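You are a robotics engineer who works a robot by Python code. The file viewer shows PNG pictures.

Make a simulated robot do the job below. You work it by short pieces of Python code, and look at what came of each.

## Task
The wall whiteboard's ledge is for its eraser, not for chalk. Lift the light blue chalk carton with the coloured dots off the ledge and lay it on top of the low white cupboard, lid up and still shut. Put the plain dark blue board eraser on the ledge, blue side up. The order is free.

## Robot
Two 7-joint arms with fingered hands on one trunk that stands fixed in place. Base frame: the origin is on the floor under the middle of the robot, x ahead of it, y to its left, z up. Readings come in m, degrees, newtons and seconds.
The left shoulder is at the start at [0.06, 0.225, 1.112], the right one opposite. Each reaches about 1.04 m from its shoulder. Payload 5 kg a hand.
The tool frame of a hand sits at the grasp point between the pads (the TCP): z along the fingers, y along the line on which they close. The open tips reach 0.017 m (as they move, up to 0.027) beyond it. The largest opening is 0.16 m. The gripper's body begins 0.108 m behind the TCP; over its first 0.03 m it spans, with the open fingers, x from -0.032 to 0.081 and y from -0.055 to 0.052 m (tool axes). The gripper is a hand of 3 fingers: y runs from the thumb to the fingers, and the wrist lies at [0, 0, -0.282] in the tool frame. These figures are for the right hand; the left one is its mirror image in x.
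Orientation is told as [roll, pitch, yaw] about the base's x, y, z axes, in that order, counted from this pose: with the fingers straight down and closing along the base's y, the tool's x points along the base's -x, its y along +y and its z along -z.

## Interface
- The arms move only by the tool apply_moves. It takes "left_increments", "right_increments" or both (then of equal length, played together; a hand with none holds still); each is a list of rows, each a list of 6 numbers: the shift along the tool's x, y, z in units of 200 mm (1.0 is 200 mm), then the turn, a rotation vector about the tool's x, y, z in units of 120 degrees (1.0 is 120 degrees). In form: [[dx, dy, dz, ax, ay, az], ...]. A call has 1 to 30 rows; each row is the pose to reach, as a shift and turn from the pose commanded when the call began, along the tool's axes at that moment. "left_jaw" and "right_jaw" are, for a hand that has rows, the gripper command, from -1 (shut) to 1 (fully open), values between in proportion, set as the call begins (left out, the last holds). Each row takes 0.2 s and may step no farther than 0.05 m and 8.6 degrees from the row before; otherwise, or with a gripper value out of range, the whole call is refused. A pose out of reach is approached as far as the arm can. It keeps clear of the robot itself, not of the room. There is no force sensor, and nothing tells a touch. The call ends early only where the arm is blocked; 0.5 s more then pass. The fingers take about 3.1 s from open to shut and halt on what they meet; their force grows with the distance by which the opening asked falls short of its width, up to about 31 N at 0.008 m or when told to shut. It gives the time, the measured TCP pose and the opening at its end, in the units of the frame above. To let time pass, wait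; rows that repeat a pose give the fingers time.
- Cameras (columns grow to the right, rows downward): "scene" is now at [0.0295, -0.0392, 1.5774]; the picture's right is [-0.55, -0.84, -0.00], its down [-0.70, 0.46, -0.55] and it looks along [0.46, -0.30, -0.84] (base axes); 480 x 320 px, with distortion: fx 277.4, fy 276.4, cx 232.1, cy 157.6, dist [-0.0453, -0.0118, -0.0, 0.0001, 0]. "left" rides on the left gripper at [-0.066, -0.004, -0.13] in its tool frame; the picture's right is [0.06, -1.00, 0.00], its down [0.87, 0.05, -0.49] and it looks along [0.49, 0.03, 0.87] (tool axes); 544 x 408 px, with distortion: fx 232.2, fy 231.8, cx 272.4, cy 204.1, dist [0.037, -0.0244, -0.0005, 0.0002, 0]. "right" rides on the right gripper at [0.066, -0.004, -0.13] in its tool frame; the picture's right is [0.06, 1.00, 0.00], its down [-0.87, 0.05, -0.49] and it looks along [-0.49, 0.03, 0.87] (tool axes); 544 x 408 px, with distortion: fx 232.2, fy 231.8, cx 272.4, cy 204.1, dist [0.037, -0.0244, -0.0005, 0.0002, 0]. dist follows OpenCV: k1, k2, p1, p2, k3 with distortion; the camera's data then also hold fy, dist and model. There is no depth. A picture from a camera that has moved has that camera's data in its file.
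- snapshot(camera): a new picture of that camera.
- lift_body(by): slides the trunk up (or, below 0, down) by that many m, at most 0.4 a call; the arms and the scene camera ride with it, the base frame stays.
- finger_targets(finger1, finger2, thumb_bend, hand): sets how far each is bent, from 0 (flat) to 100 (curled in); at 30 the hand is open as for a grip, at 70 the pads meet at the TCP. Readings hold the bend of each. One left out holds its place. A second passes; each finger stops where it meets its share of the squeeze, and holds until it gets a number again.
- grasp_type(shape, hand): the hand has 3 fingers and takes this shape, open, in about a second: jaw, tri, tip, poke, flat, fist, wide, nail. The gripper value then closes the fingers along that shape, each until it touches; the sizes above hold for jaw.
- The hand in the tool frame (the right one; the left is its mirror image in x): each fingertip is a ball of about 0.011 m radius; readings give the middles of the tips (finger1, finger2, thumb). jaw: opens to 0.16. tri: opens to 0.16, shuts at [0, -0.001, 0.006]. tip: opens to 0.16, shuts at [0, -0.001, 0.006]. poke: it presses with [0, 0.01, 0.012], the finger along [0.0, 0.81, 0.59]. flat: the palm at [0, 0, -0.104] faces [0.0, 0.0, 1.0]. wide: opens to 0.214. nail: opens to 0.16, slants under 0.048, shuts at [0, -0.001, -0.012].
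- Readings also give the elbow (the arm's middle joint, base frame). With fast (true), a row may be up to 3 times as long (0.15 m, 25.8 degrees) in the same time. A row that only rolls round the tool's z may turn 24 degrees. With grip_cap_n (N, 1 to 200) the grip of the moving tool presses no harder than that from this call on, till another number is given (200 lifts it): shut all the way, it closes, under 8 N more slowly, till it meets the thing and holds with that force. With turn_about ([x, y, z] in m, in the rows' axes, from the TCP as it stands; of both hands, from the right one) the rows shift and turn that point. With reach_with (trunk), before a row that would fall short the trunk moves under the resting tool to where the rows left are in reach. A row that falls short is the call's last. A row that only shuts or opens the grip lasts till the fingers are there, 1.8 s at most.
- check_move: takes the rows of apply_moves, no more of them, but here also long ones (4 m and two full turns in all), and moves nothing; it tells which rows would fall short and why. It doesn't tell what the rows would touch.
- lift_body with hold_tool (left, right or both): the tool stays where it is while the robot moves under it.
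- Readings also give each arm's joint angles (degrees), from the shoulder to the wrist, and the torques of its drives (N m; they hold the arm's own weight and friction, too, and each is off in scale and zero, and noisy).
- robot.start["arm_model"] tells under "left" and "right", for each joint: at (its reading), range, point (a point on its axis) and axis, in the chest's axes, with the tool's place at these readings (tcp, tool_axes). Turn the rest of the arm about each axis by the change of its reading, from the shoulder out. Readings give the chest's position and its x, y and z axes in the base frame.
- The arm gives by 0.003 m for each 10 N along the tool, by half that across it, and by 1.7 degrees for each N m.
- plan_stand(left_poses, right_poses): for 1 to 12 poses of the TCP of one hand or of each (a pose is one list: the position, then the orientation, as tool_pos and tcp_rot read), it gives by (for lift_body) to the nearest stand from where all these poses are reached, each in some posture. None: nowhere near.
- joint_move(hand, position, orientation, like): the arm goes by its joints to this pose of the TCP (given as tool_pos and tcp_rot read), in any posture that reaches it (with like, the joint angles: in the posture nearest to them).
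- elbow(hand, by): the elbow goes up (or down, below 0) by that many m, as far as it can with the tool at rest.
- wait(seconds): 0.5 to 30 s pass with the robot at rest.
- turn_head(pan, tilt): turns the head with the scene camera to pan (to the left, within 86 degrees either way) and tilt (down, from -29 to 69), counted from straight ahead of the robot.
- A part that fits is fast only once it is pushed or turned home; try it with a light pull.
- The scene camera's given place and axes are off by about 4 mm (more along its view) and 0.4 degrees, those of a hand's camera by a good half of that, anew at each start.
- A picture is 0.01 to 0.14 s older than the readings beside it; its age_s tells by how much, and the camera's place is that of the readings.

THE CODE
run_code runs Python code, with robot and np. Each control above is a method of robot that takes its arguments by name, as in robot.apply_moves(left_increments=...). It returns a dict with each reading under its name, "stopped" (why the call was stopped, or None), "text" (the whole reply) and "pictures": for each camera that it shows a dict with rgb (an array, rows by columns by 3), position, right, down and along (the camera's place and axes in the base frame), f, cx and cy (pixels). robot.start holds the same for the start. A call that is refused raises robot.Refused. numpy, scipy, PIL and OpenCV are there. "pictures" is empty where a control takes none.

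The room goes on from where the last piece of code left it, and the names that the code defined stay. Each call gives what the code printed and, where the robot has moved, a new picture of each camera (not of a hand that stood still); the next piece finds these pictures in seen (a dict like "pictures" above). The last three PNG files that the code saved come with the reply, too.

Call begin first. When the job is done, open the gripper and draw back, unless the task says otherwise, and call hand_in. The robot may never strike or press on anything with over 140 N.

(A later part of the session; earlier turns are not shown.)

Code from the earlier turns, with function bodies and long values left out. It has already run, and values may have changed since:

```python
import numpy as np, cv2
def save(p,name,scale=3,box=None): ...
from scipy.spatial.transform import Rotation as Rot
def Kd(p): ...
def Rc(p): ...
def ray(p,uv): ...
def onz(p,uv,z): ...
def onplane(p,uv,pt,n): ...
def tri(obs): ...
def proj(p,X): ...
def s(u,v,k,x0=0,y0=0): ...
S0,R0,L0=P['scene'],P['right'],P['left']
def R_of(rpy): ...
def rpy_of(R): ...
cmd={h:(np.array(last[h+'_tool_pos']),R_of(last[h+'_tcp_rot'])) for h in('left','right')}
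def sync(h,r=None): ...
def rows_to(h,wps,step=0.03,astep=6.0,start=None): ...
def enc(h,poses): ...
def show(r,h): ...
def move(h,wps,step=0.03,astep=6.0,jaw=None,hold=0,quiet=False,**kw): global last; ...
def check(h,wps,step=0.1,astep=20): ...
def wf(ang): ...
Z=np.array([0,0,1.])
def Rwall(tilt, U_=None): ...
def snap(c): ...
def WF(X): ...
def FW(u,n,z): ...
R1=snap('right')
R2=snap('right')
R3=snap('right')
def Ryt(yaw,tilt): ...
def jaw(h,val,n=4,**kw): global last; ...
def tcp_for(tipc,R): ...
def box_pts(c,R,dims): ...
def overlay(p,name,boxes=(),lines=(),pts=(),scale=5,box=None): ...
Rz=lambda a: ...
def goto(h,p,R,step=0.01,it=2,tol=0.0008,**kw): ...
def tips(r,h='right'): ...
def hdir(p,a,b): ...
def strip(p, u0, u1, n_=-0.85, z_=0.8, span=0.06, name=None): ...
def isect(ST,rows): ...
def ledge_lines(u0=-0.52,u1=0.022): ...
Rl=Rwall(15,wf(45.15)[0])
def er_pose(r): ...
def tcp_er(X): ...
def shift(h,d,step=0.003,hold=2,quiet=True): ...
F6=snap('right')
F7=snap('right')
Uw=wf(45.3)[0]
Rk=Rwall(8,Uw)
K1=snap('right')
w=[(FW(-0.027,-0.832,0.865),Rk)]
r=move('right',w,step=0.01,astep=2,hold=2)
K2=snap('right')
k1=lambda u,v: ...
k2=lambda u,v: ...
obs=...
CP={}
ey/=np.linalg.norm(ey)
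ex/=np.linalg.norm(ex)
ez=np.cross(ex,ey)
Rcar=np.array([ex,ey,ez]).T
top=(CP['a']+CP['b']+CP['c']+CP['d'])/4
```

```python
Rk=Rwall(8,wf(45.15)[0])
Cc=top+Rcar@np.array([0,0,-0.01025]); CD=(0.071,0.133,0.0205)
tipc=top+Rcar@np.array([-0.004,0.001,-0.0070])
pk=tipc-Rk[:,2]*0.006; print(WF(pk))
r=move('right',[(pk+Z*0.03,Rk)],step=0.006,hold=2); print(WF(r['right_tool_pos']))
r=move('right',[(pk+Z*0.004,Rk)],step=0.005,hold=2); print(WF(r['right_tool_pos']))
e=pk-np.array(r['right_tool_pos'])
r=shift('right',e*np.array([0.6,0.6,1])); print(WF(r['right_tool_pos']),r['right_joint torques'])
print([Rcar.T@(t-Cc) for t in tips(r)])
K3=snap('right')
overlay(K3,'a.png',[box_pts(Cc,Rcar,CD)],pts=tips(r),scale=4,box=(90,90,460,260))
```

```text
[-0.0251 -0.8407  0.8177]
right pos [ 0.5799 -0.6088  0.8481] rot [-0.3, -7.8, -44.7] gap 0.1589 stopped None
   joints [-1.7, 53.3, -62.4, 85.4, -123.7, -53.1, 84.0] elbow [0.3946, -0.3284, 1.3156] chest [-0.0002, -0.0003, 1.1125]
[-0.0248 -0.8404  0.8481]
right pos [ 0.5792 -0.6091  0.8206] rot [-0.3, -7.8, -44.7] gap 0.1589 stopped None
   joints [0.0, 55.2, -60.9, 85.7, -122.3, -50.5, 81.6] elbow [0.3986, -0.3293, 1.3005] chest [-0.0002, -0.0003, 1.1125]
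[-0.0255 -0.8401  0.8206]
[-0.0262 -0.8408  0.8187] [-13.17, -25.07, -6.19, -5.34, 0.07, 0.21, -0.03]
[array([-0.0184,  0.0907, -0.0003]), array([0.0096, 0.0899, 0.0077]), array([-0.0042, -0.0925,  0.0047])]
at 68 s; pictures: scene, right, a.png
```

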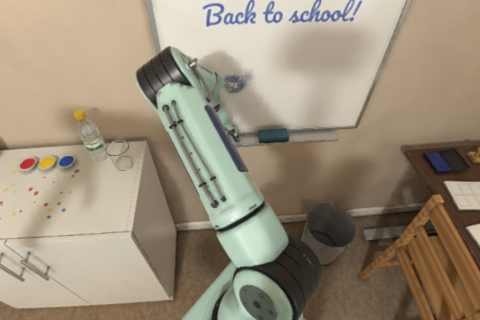

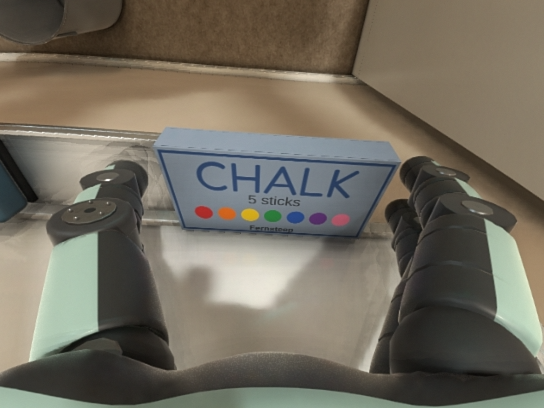

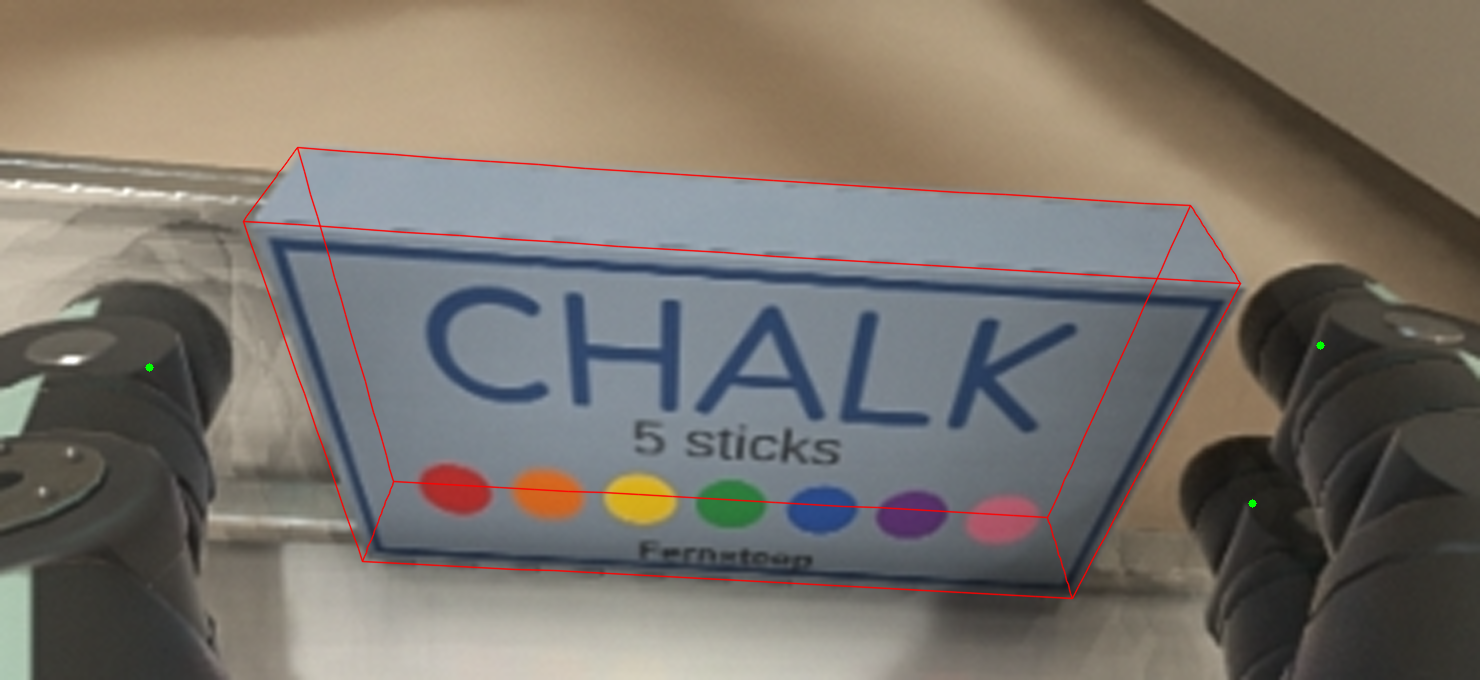

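```python
r=shift('right',FW(0.0012,0,-0.0015)); print(WF(r['right_tool_pos']))
print([Rcar.T@(t-Cc) for t in tips(r)])
r=jaw('right',-1,n=10,grip_cap_n=8)
print(WF(r['right_tool_pos']),r['right_tcp_rot'])
print([Rcar.T@(t-Cc) for t in tips(r)])
K4=snap('right')
overlay(K4,'a.png',[box_pts(Cc,Rcar,CD)],pts=tips(r),scale=4,box=(90,90,460,260))
```

```text
[-0.026  -0.8393  0.8176]
[array([-0.0196,  0.091 , -0.0015]), array([0.0084, 0.0901, 0.0066]), array([-0.0057, -0.0923,  0.0032])]
jaw -1 gap 0.1286 bend [39.0, 39.0, 37.0] tips [[0.0152, 0.0729, 0.0056], [-0.0153, 0.0734, 0.0064], [-0.0002, -0.0788, 0.0058]] None
[-0.0253 -0.8405  0.8174] [-0.1, -7.9, -44.8]
[array([-0.019 ,  0.0736, -0.0008]), array([0.0106, 0.0741, 0.0066]), array([-0.004 , -0.0781,  0.0031])]
at 72 s; pictures: scene, right, a.png
```

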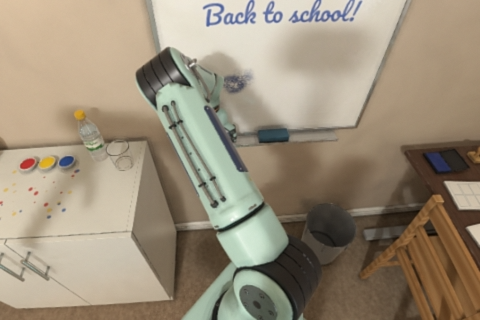

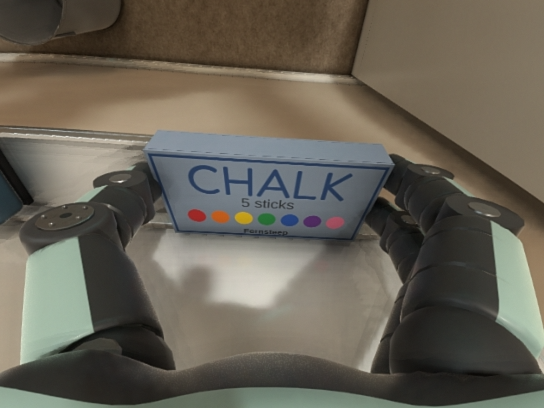

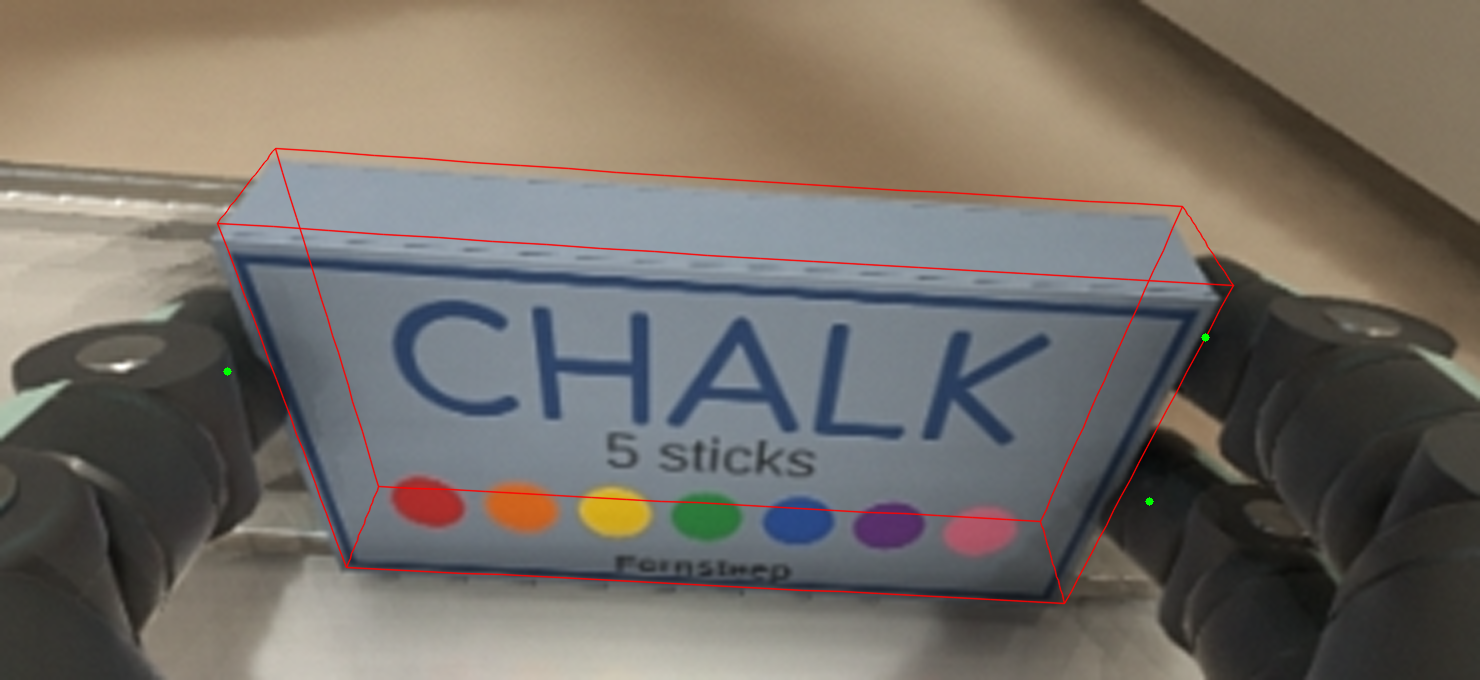

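```python
r=shift('right',FW(0,0.004,0.015),step=0.003,quiet=False)
print(r['right_fingertips'])
K5=snap('right')
save(K5,'a.png',4,(90,90,460,260))
save(K4,'b.png',4,(90,90,460,260))
```

```text
right pos [ 0.5767 -0.6047  0.8324] rot [-0.1, -7.9, -44.8] gap 0.1276 stopped None
   joints [-1.4, 54.3, -61.8, 86.7, -122.6, -50.9, 82.0] elbow [0.3989, -0.3242, 1.3114] chest [-0.0002, -0.0003, 1.1125]
[[0.0152, 0.0729, 0.0056], [-0.0154, 0.0721, 0.0071], [-0.0002, -0.0788, 0.0058]]
at 74 s; pictures: scene, right, a.png, b.png
```

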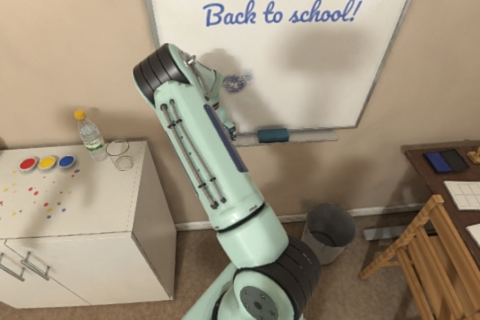

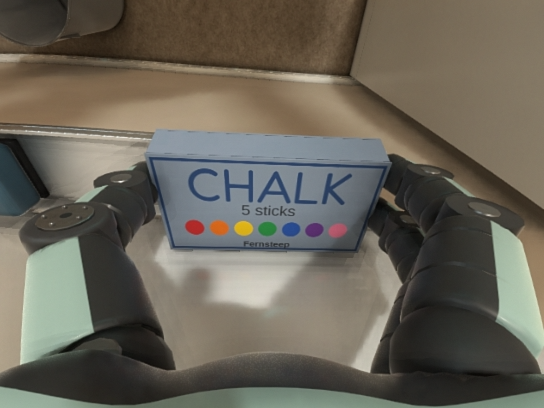

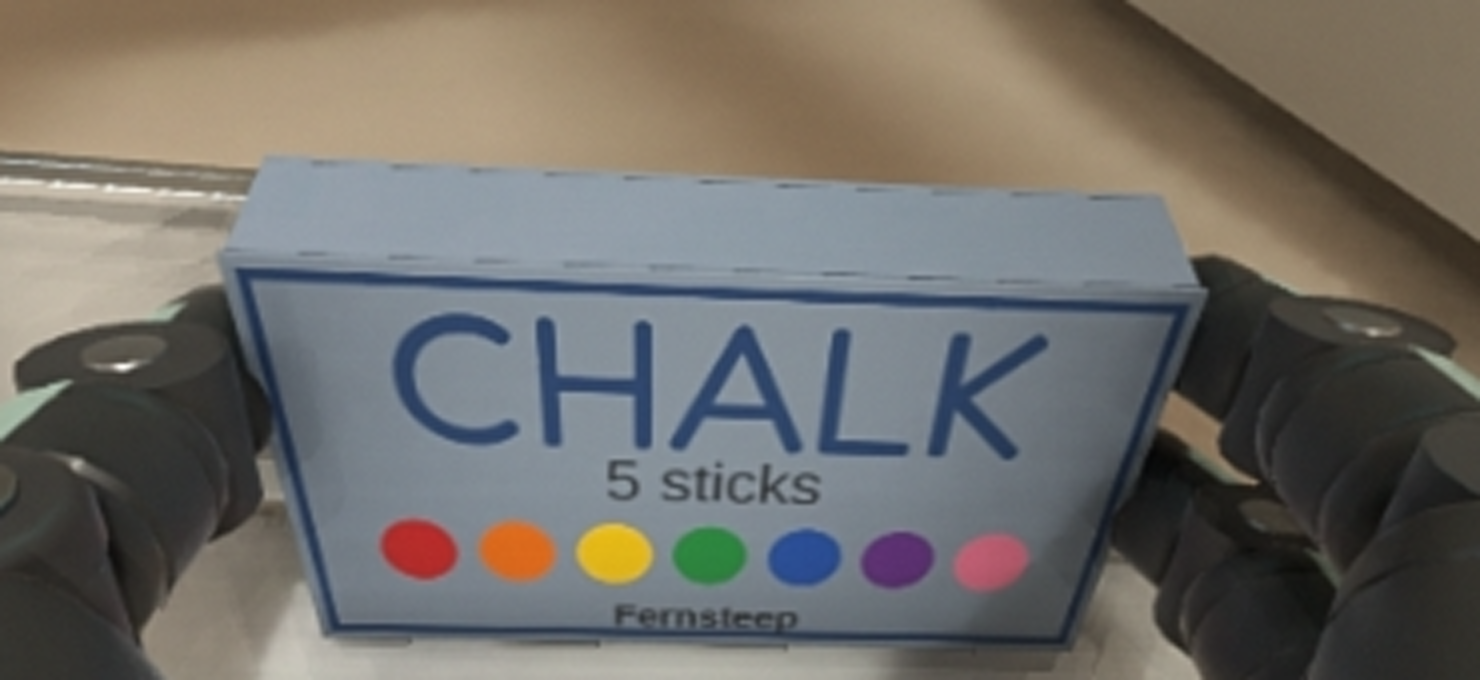

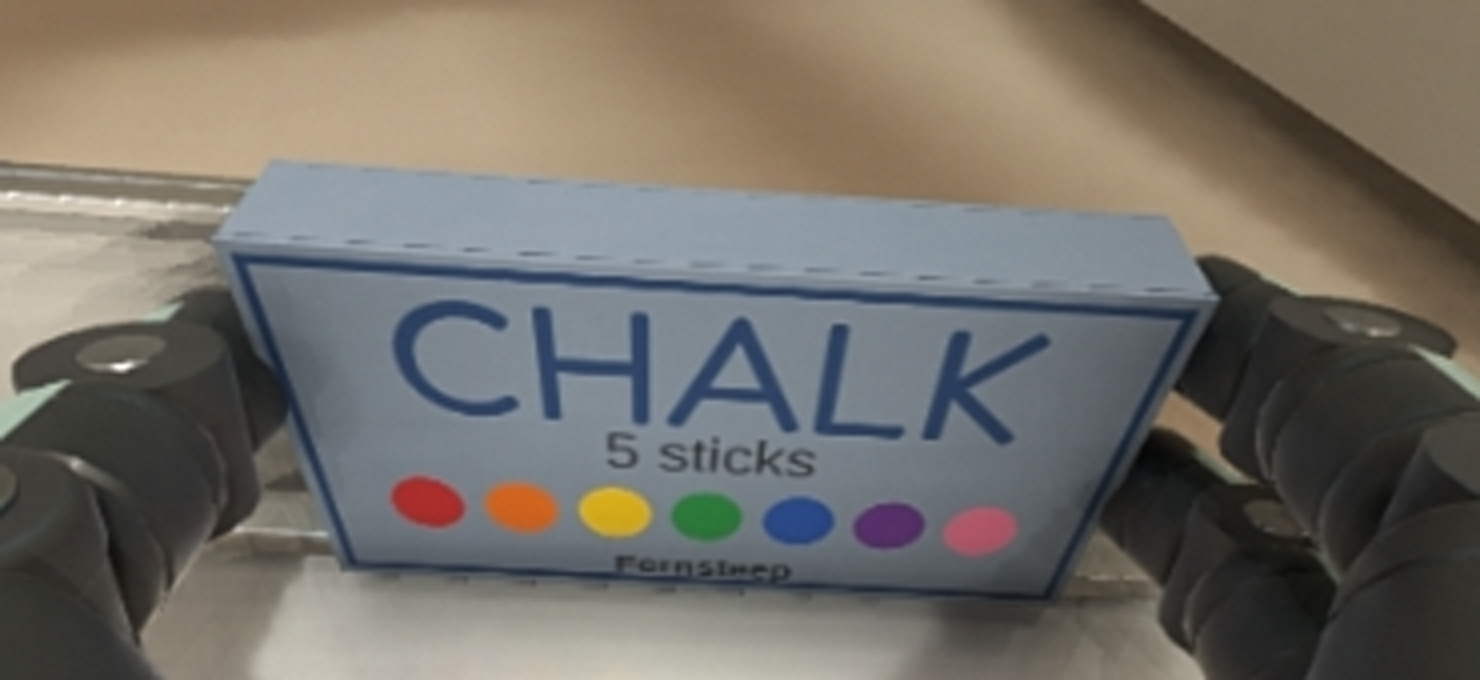

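```python
from scipy.optimize import least_squares
MP={'a':[0.0323,-0.0641,0],'b':[-0.0323,-0.0641,0],'c':[-0.0323,0.0641,0],'d':[0.0323,0.0641,0],'red':[0.0147,-0.0474,0],'pink':[0.0147,0.0474,0]}
def pnp(p,uvs,c0,Rr0):
    M=np.array([MP[k_] for k_ in uvs]);q=np.array(list(uvs.values()))
    def f(x): return (proj(p,M@(Rr0@Rot.from_rotvec(x[3:]).as_matrix()).T+c0+x[:3])-q).ravel()
    o=least_squares(f,np.zeros(6)); return c0+o.x[:3],Rr0@Rot.from_rotvec(o.x[3:]).as_matrix(),np.abs(o.fun).max()
q=lambda u,v:s(u,v,4,90,90)
u4={'a':q(355,566),'b':q(238,259),'c':q(1190,315),'d':q(1046,596),'red':q(427,502),'pink':q(980,531)}
u5={'a':q(334,628),'b':q(242,273),'c':q(1181,309),'d':q(1063,639),'red':q(419,549),'pink':q(991,562)}
for nm,p_,uu in (('K4',K4,u4),('K5',K5,u5)):
    t_,R_,e=pnp(p_,uu,top,Rcar); print(nm,WF(t_),Rot.from_matrix(R_).as_euler('xyz',degrees=True),e)
    overlay(p_,nm+'.png',[box_pts(t_-R_[:,2]*0.01025,R_,CD)],pts=tips(r) if nm=='K5' else (),scale=4,box=(90,90,460,260))
print([R_.T@(t-t_) for t in tips(r)])
print([WF(x) for x in box_pts(t_-R_[:,2]*0.01025,R_,CD)])
```

```text
K4 [-0.0273 -0.8485  0.8178] [ -0.1849   7.8314 -44.7238] 0.8025729839833957
K5 [-0.0267 -0.8435  0.8401] [ -2.3384  -3.4372 -44.4275] 0.3073815561755282
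[array([-0.0229,  0.0761, -0.011 ]), array([ 0.0077,  0.075 , -0.0102]), array([-0.0085, -0.0757, -0.0159])]
[array([-0.0941, -0.8094,  0.8202]), array([-0.0933, -0.8082,  0.8407]), array([ 0.0387, -0.8091,  0.8148]), array([ 0.0396, -0.8079,  0.8353]), array([-0.0938, -0.8803,  0.8245]), array([-0.093 , -0.8791,  0.8449]), array([ 0.0391, -0.88  ,  0.8191]), array([ 0.0399, -0.8787,  0.8395])]
at 74 s; pictures: K4.png, K5.png
```

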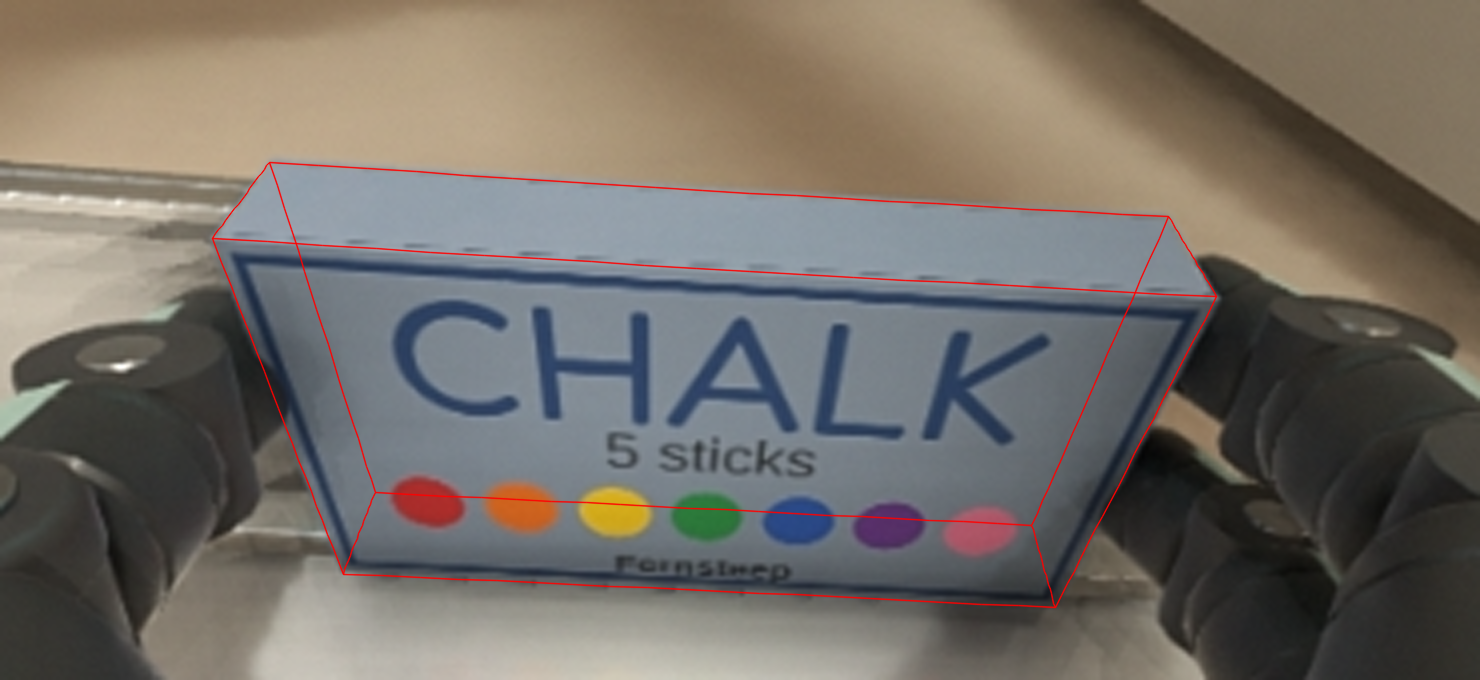

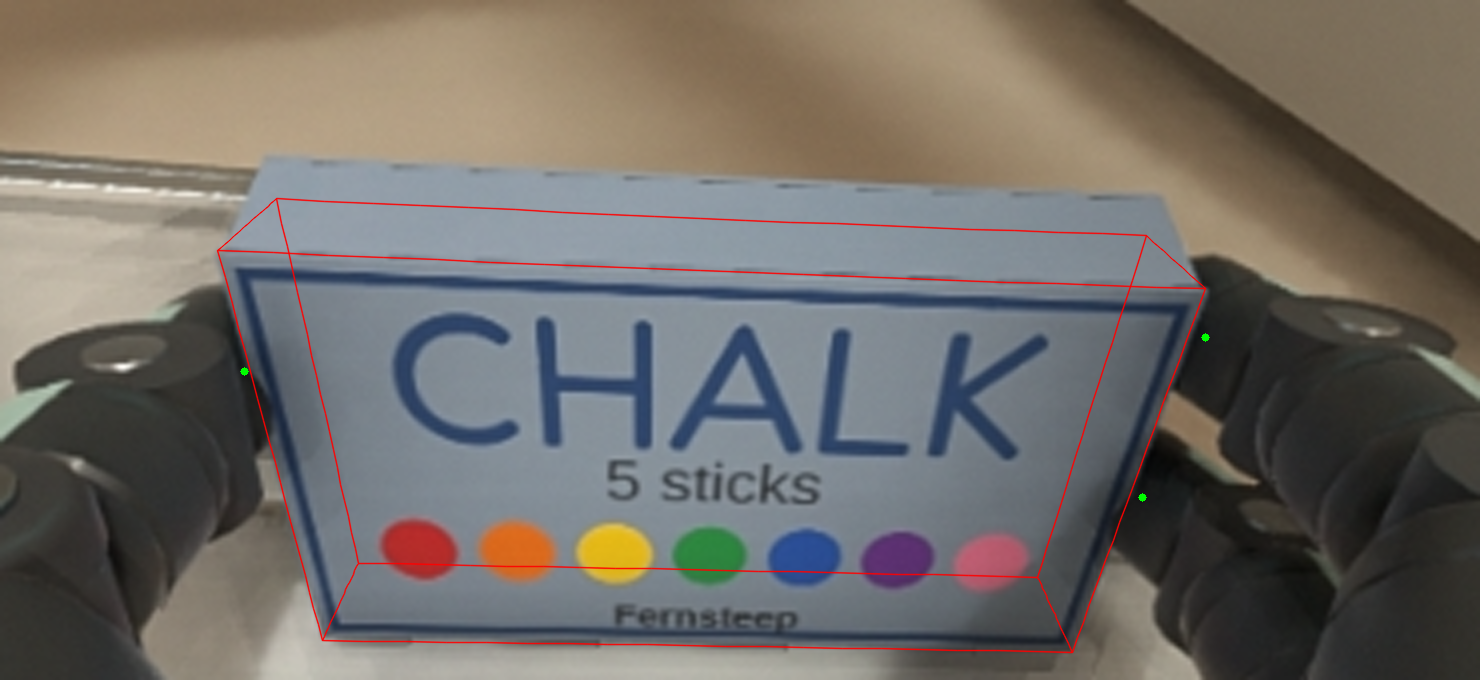

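```python
hinge=t_+R_@np.array([-0.0355,0,0])
for th in range(0,40,4):
    Rb_=R_@Rot.from_euler('y',th,degrees=True).as_matrix()
    P2=np.array([hinge+Rb_@np.array([0,y,-0.0205]) for y in(-0.0665,0.0665)])
    far=hinge+Rb_@np.array([0.071,0,-0.0205])
    print(th,((proj(K5,P2)-90+.5)*4-.5).ravel(),WF(far),[np.round(Rb_.T@(t-hinge),4) for t in tips(r)])
r=robot.turn_head(pan=-48,tilt=45); last=r
S3=snap('scene'); uv=proj(S3,top)[0]; x,y=int(uv[0]),int(uv[1]); print(uv)
save(S3,'a.png',10,(x-50,y-40,x+70,y+40))
save(K5,'b.png',10,(120,130,220,270))
save(K5,'c.png',10,(320,130,420,270))
```

```text
0 [ 275.8847  198.2068 1145.9129  235.0379] [-0.0274 -0.8801  0.8218] [array([ 0.0126,  0.0761, -0.011 ]), array([ 0.0432,  0.075 , -0.0102]), array([ 0.027 , -0.0757, -0.0159])]
4 [ 273.5834  188.7713 1148.8839  226.3093] [-0.0276 -0.8788  0.8168] [array([ 0.0134,  0.0761, -0.0101]), array([ 0.0439,  0.075 , -0.0071]), array([ 0.028 , -0.0757, -0.014 ])]
8 [ 271.0079  179.476  1152.1378  217.7419] [-0.0278 -0.8772  0.8119] [array([ 0.014 ,  0.0761, -0.0092]), array([ 0.0442,  0.075 , -0.0041]), array([ 0.0289, -0.0757, -0.012 ])]
12 [ 268.1613  170.3541 1155.669   209.3674] [-0.028  -0.8752  0.8072] [array([ 0.0146,  0.0761, -0.0082]), array([ 0.0444,  0.075 , -0.001 ]), array([ 0.0297, -0.0757, -0.0099])]
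16 [ 265.0472  161.4401 1159.4712  201.2187] [-0.0282 -0.8729  0.8026] [array([ 0.0152,  0.0761, -0.0071]), array([0.0444, 0.075 , 0.0021]), array([ 0.0303, -0.0757, -0.0078])]
20 [ 261.6702  152.7701 1163.5371  193.3298] [-0.0284 -0.8702  0.7981] [array([ 0.0156,  0.0761, -0.006 ]), array([0.0441, 0.075 , 0.0052]), array([ 0.0308, -0.0757, -0.0057])]
24 [ 258.0358  144.3813 1167.858   185.7359] [-0.0285 -0.8673  0.7939] [array([ 0.016 ,  0.0761, -0.0049]), array([0.0436, 0.075 , 0.0083]), array([ 0.0311, -0.0757, -0.0035])]
28 [ 254.1506  136.3125 1172.4243  178.4733] [-0.0287 -0.8641  0.7899] [array([ 0.0163,  0.0761, -0.0038]), array([0.043 , 0.075 , 0.0113]), array([ 0.0313, -0.0757, -0.0014])]
32 [ 250.0222  128.6041 1177.2248  171.5791] [-0.0289 -0.8606  0.7861] [array([ 0.0166,  0.0761, -0.0027]), array([0.0421, 0.075 , 0.0143]), array([ 0.0313, -0.0757,  0.0008])]
36 [ 245.6599  121.2974 1182.2468  165.0919] [-0.029  -0.8568  0.7825] [array([ 0.0167,  0.0761, -0.0015]), array([0.041 , 0.075 , 0.0172]), array([ 0.0312, -0.0757,  0.003 ])]
[221.0007 155.9001]
at 75 s; pictures: scene, a.png, b.png, c.png
```

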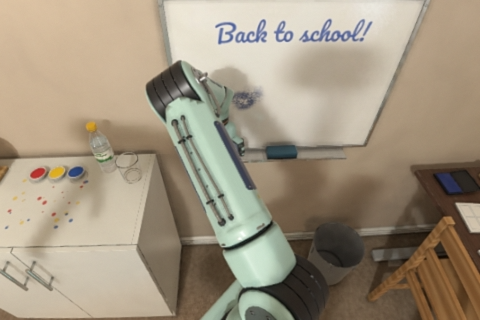

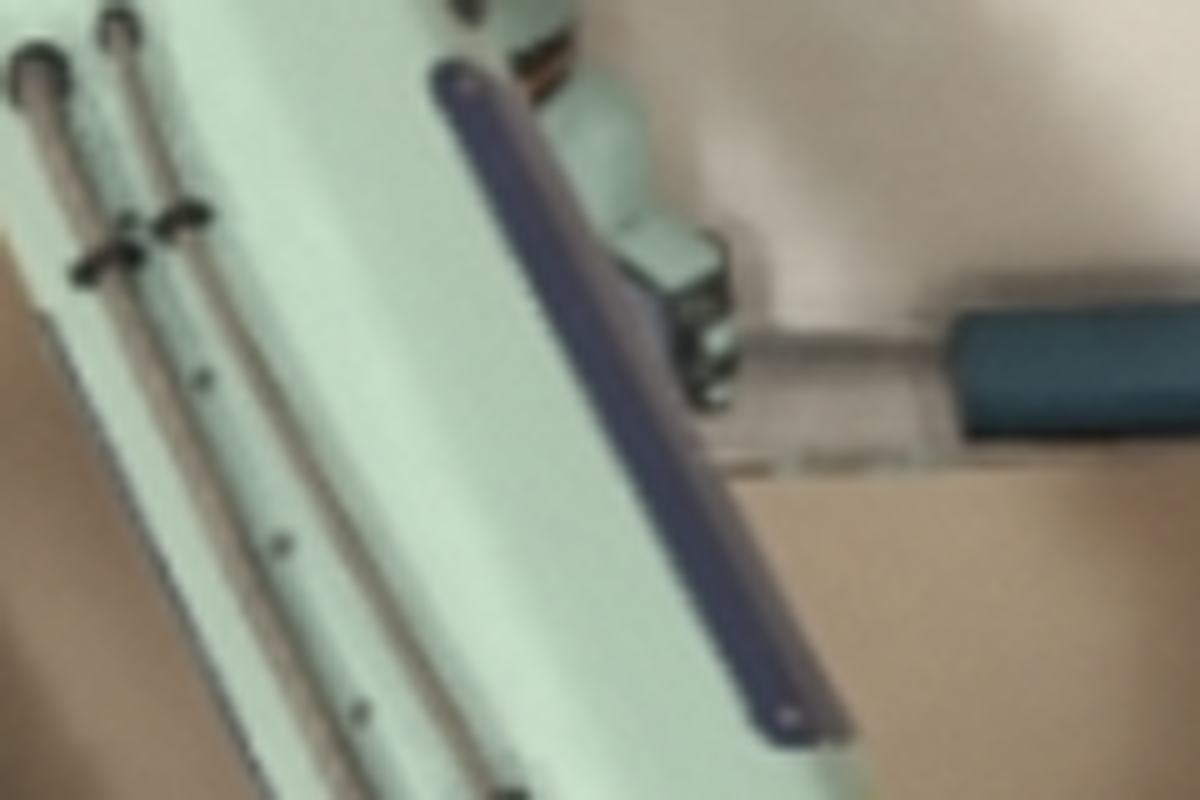

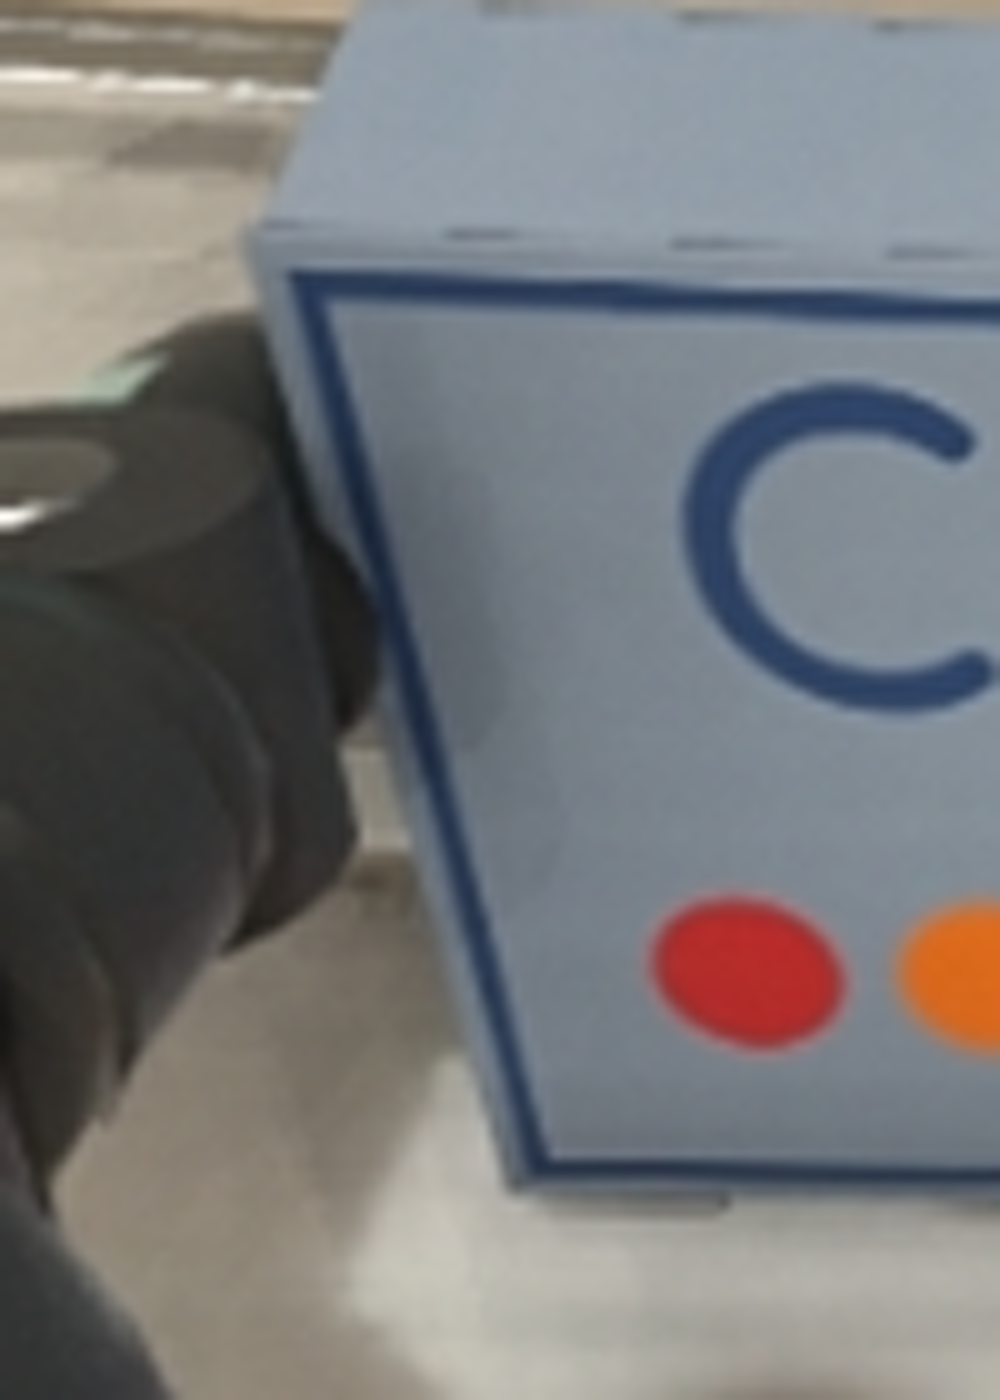

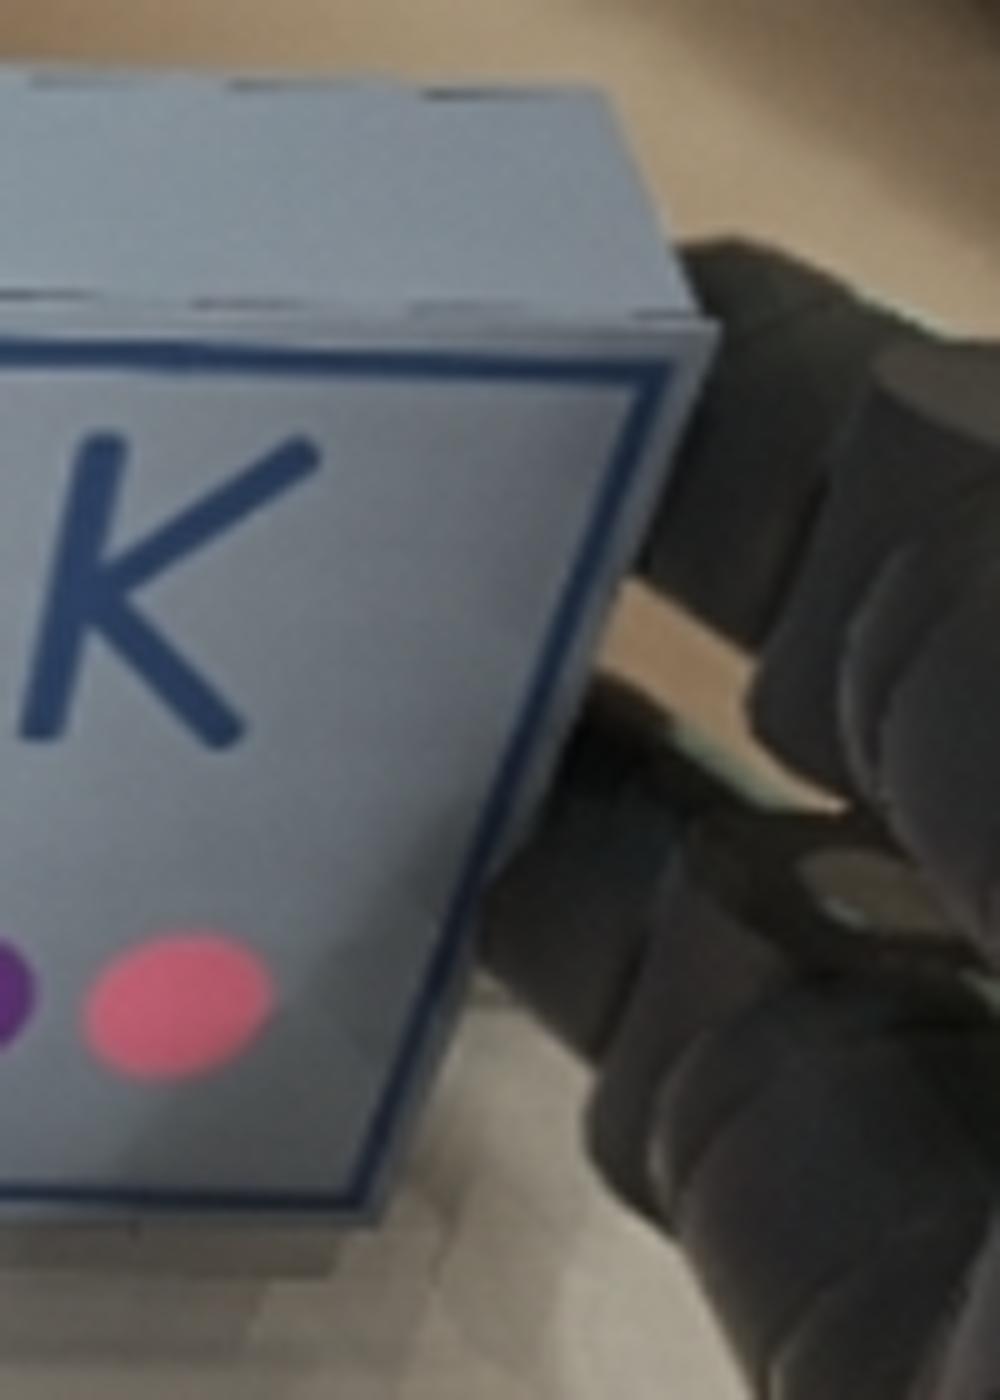

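```python
r=shift('right',FW(0,-0.001,-0.006),step=0.002); print(WF(r['right_tool_pos']),r['right_finger_gap'],r['right_fingertips'],r['right_joint torques'])
K6=snap('right'); save(K6,'a.png',4,(90,90,460,260))
r=shift('right',FW(0,-0.001,-0.005),step=0.002); print(WF(r['right_tool_pos']),r['right_finger_gap'],r['right_fingertips'],r['right_joint torques'])
K7=snap('right'); save(K7,'b.png',4,(90,90,460,260))
```

```text
[-0.023  -0.837   0.8278] 0.1274 [[0.0152, 0.0729, 0.0056], [-0.0154, 0.0721, 0.0071], [-0.0002, -0.0788, 0.0058]] [-12.04, -22.64, -4.47, -5.01, 0.15, 0.38, 0.04]
[-0.0241 -0.8379  0.8247] 0.1275 [[0.0152, 0.0729, 0.0056], [-0.0148, 0.0724, 0.0057], [-0.0002, -0.0788, 0.0058]] [-11.66, -23.09, -4.79, -5.27, 0.08, 0.53, -0.01]
at 77 s; pictures: scene, right, a.png, b.png
```

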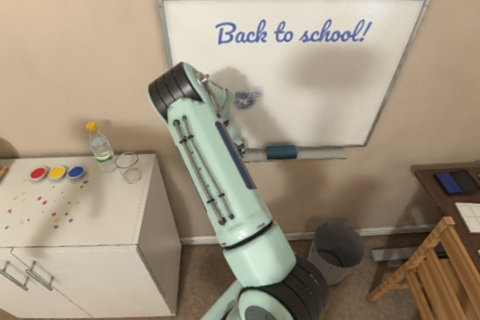

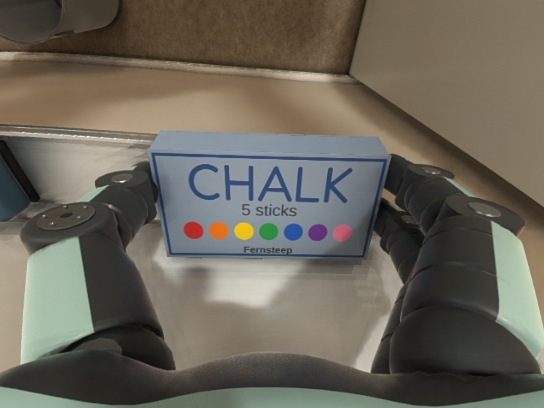

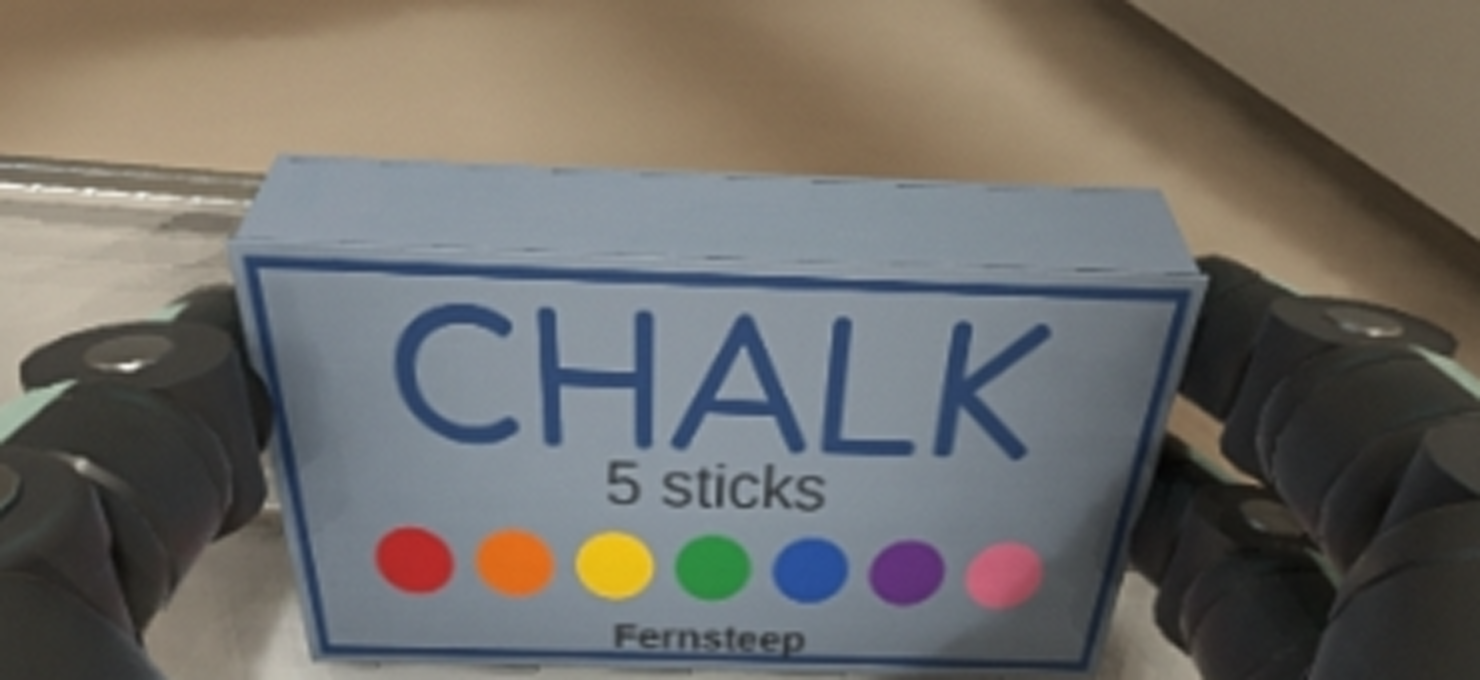

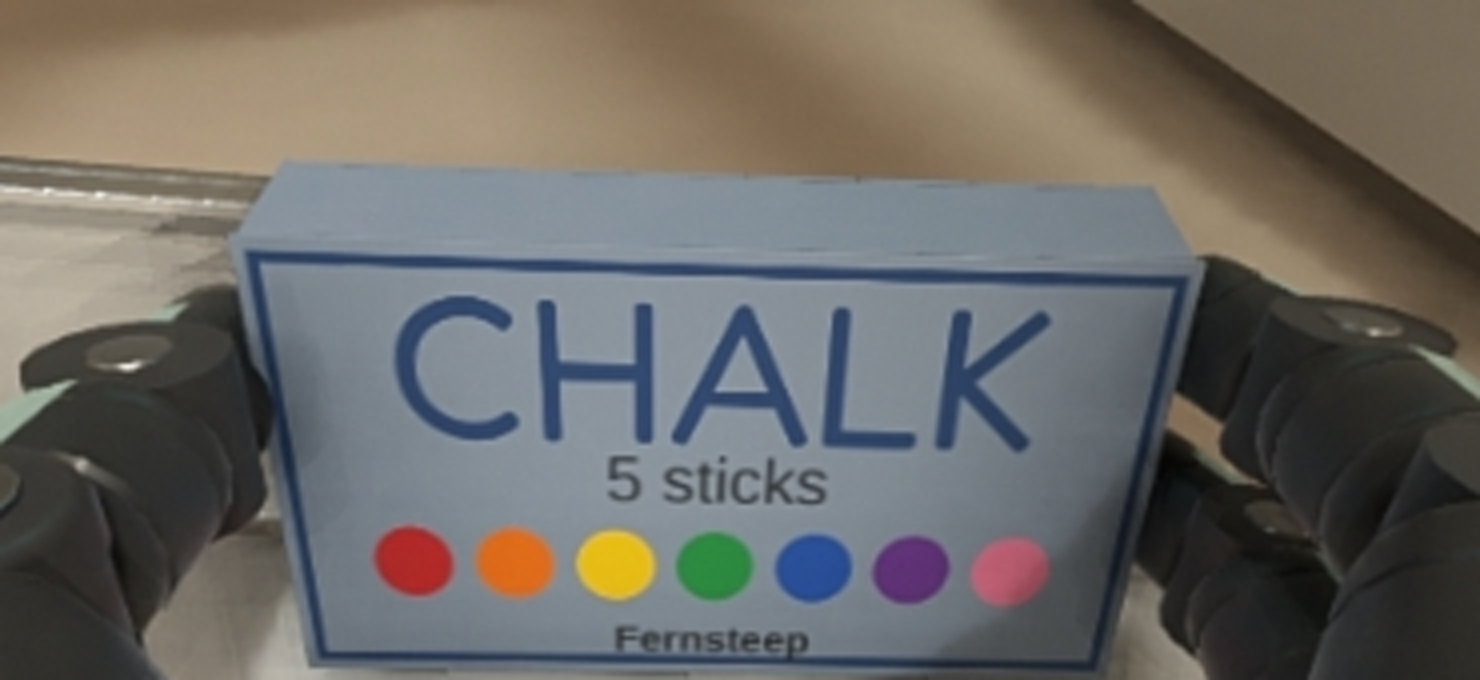

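```python
def lid_body(p,uu,bots,name=None,r=None):
    t_,R_,e=pnp(p,uu,top,Rcar)
    hinge=t_+R_@np.array([-0.0355,0,0])
    def Rbf(th): return R_@Rot.from_euler('y',th,degrees=True).as_matrix()
    f=lambda x:(proj(p,np.array([hinge+Rbf(x[0])@np.array([0,y,-0.0205]) for y in(-0.0665,0.0665)]))-np.array(bots)).ravel()
    o=least_squares(f,[5.]); Rb=Rbf(o.x[0]); cb=hinge+Rb@np.array([0.0355,0,-0.01025])
    print('lid top',WF(t_),Rot.from_matrix(R_).as_euler('xyz',degrees=True),'err',round(e,2),'open',o.x,'res',o.fun)
    print('body',WF(cb),Rot.from_matrix(Rb).as_euler('xyz',degrees=True))
    print('  bottom corners',[WF(x) for x in box_pts(cb,Rb,CD)[::2]])
    if r is not None: print('  tips in body',[Rb.T@(t-cb) for t in tips(r)])
    if name: overlay(p,name,[box_pts(cb,Rb,CD)],scale=4,box=(90,90,460,280))
    return cb,Rb,t_,R_
u7={'a':q(319,654),'b':q(252,257),'c':q(1180,282),'d':q(1093,664),'red':q(413,561),'pink':q(1009,571)}
_=lid_body(K7,u7,[q(285,161),q(1155,187)],'a.png',r)
print(WF(cmd['right'][0]),r['right_tcp_rot'])
```

```text
lid top [-0.0268 -0.8434  0.8318] [ -1.119  -14.284  -43.0051] err 0.27 open [21.0248] res [-1.2172 -0.1048 -0.621   0.2829]
body [-0.0273 -0.843   0.8087] [ -1.092    6.737  -43.4093]
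  bottom corners [array([-0.0947, -0.8082,  0.804 ]), array([ 0.0382, -0.8049,  0.8014]), array([-0.0932, -0.8787,  0.7956]), array([ 0.0398, -0.8754,  0.7931])]
  tips in body [array([-0.0186,  0.0763,  0.008 ]), array([0.0104, 0.075 , 0.0156]), array([-0.0069, -0.0757,  0.0077])]
[-0.0236 -0.8391  0.8214] [0.3, -8.1, -44.7]
at 77 s; pictures: a.png
```

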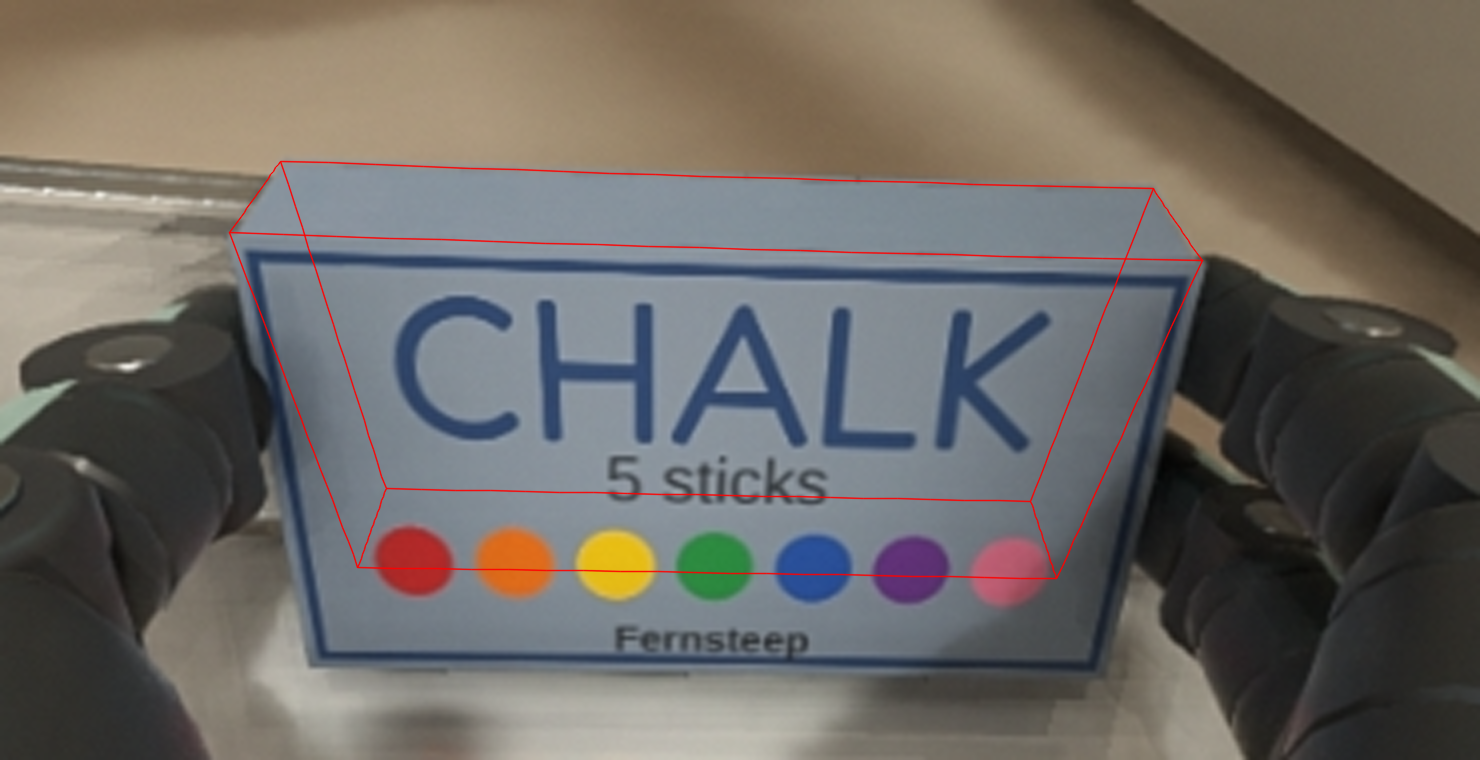

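```python
r=jaw('right',1,n=8)
show(r,'right'); print(WF(r['right_tool_pos']))
K8=snap('right'); save(K8,'a.png',4,(90,90,460,280))
```

```text
jaw 1 gap 0.1591 bend [30.0, 30.0, 30.0] tips [[0.0153, 0.0911, 0.0064], [-0.0148, 0.0915, 0.0064], [-0.0003, -0.0921, 0.0054]] None
right pos [ 0.5782 -0.6058  0.8202] rot [0.0, -7.9, -44.7] gap 0.1591 stopped None
   joints [-0.4, 55.3, -61.0, 86.0, -122.0, -50.3, 81.4] elbow [0.3997, -0.3273, 1.3012] chest [-0.0002, -0.0003, 1.1125]
[-0.0239 -0.8371  0.8202]
at 80 s; pictures: scene, right, a.png
```

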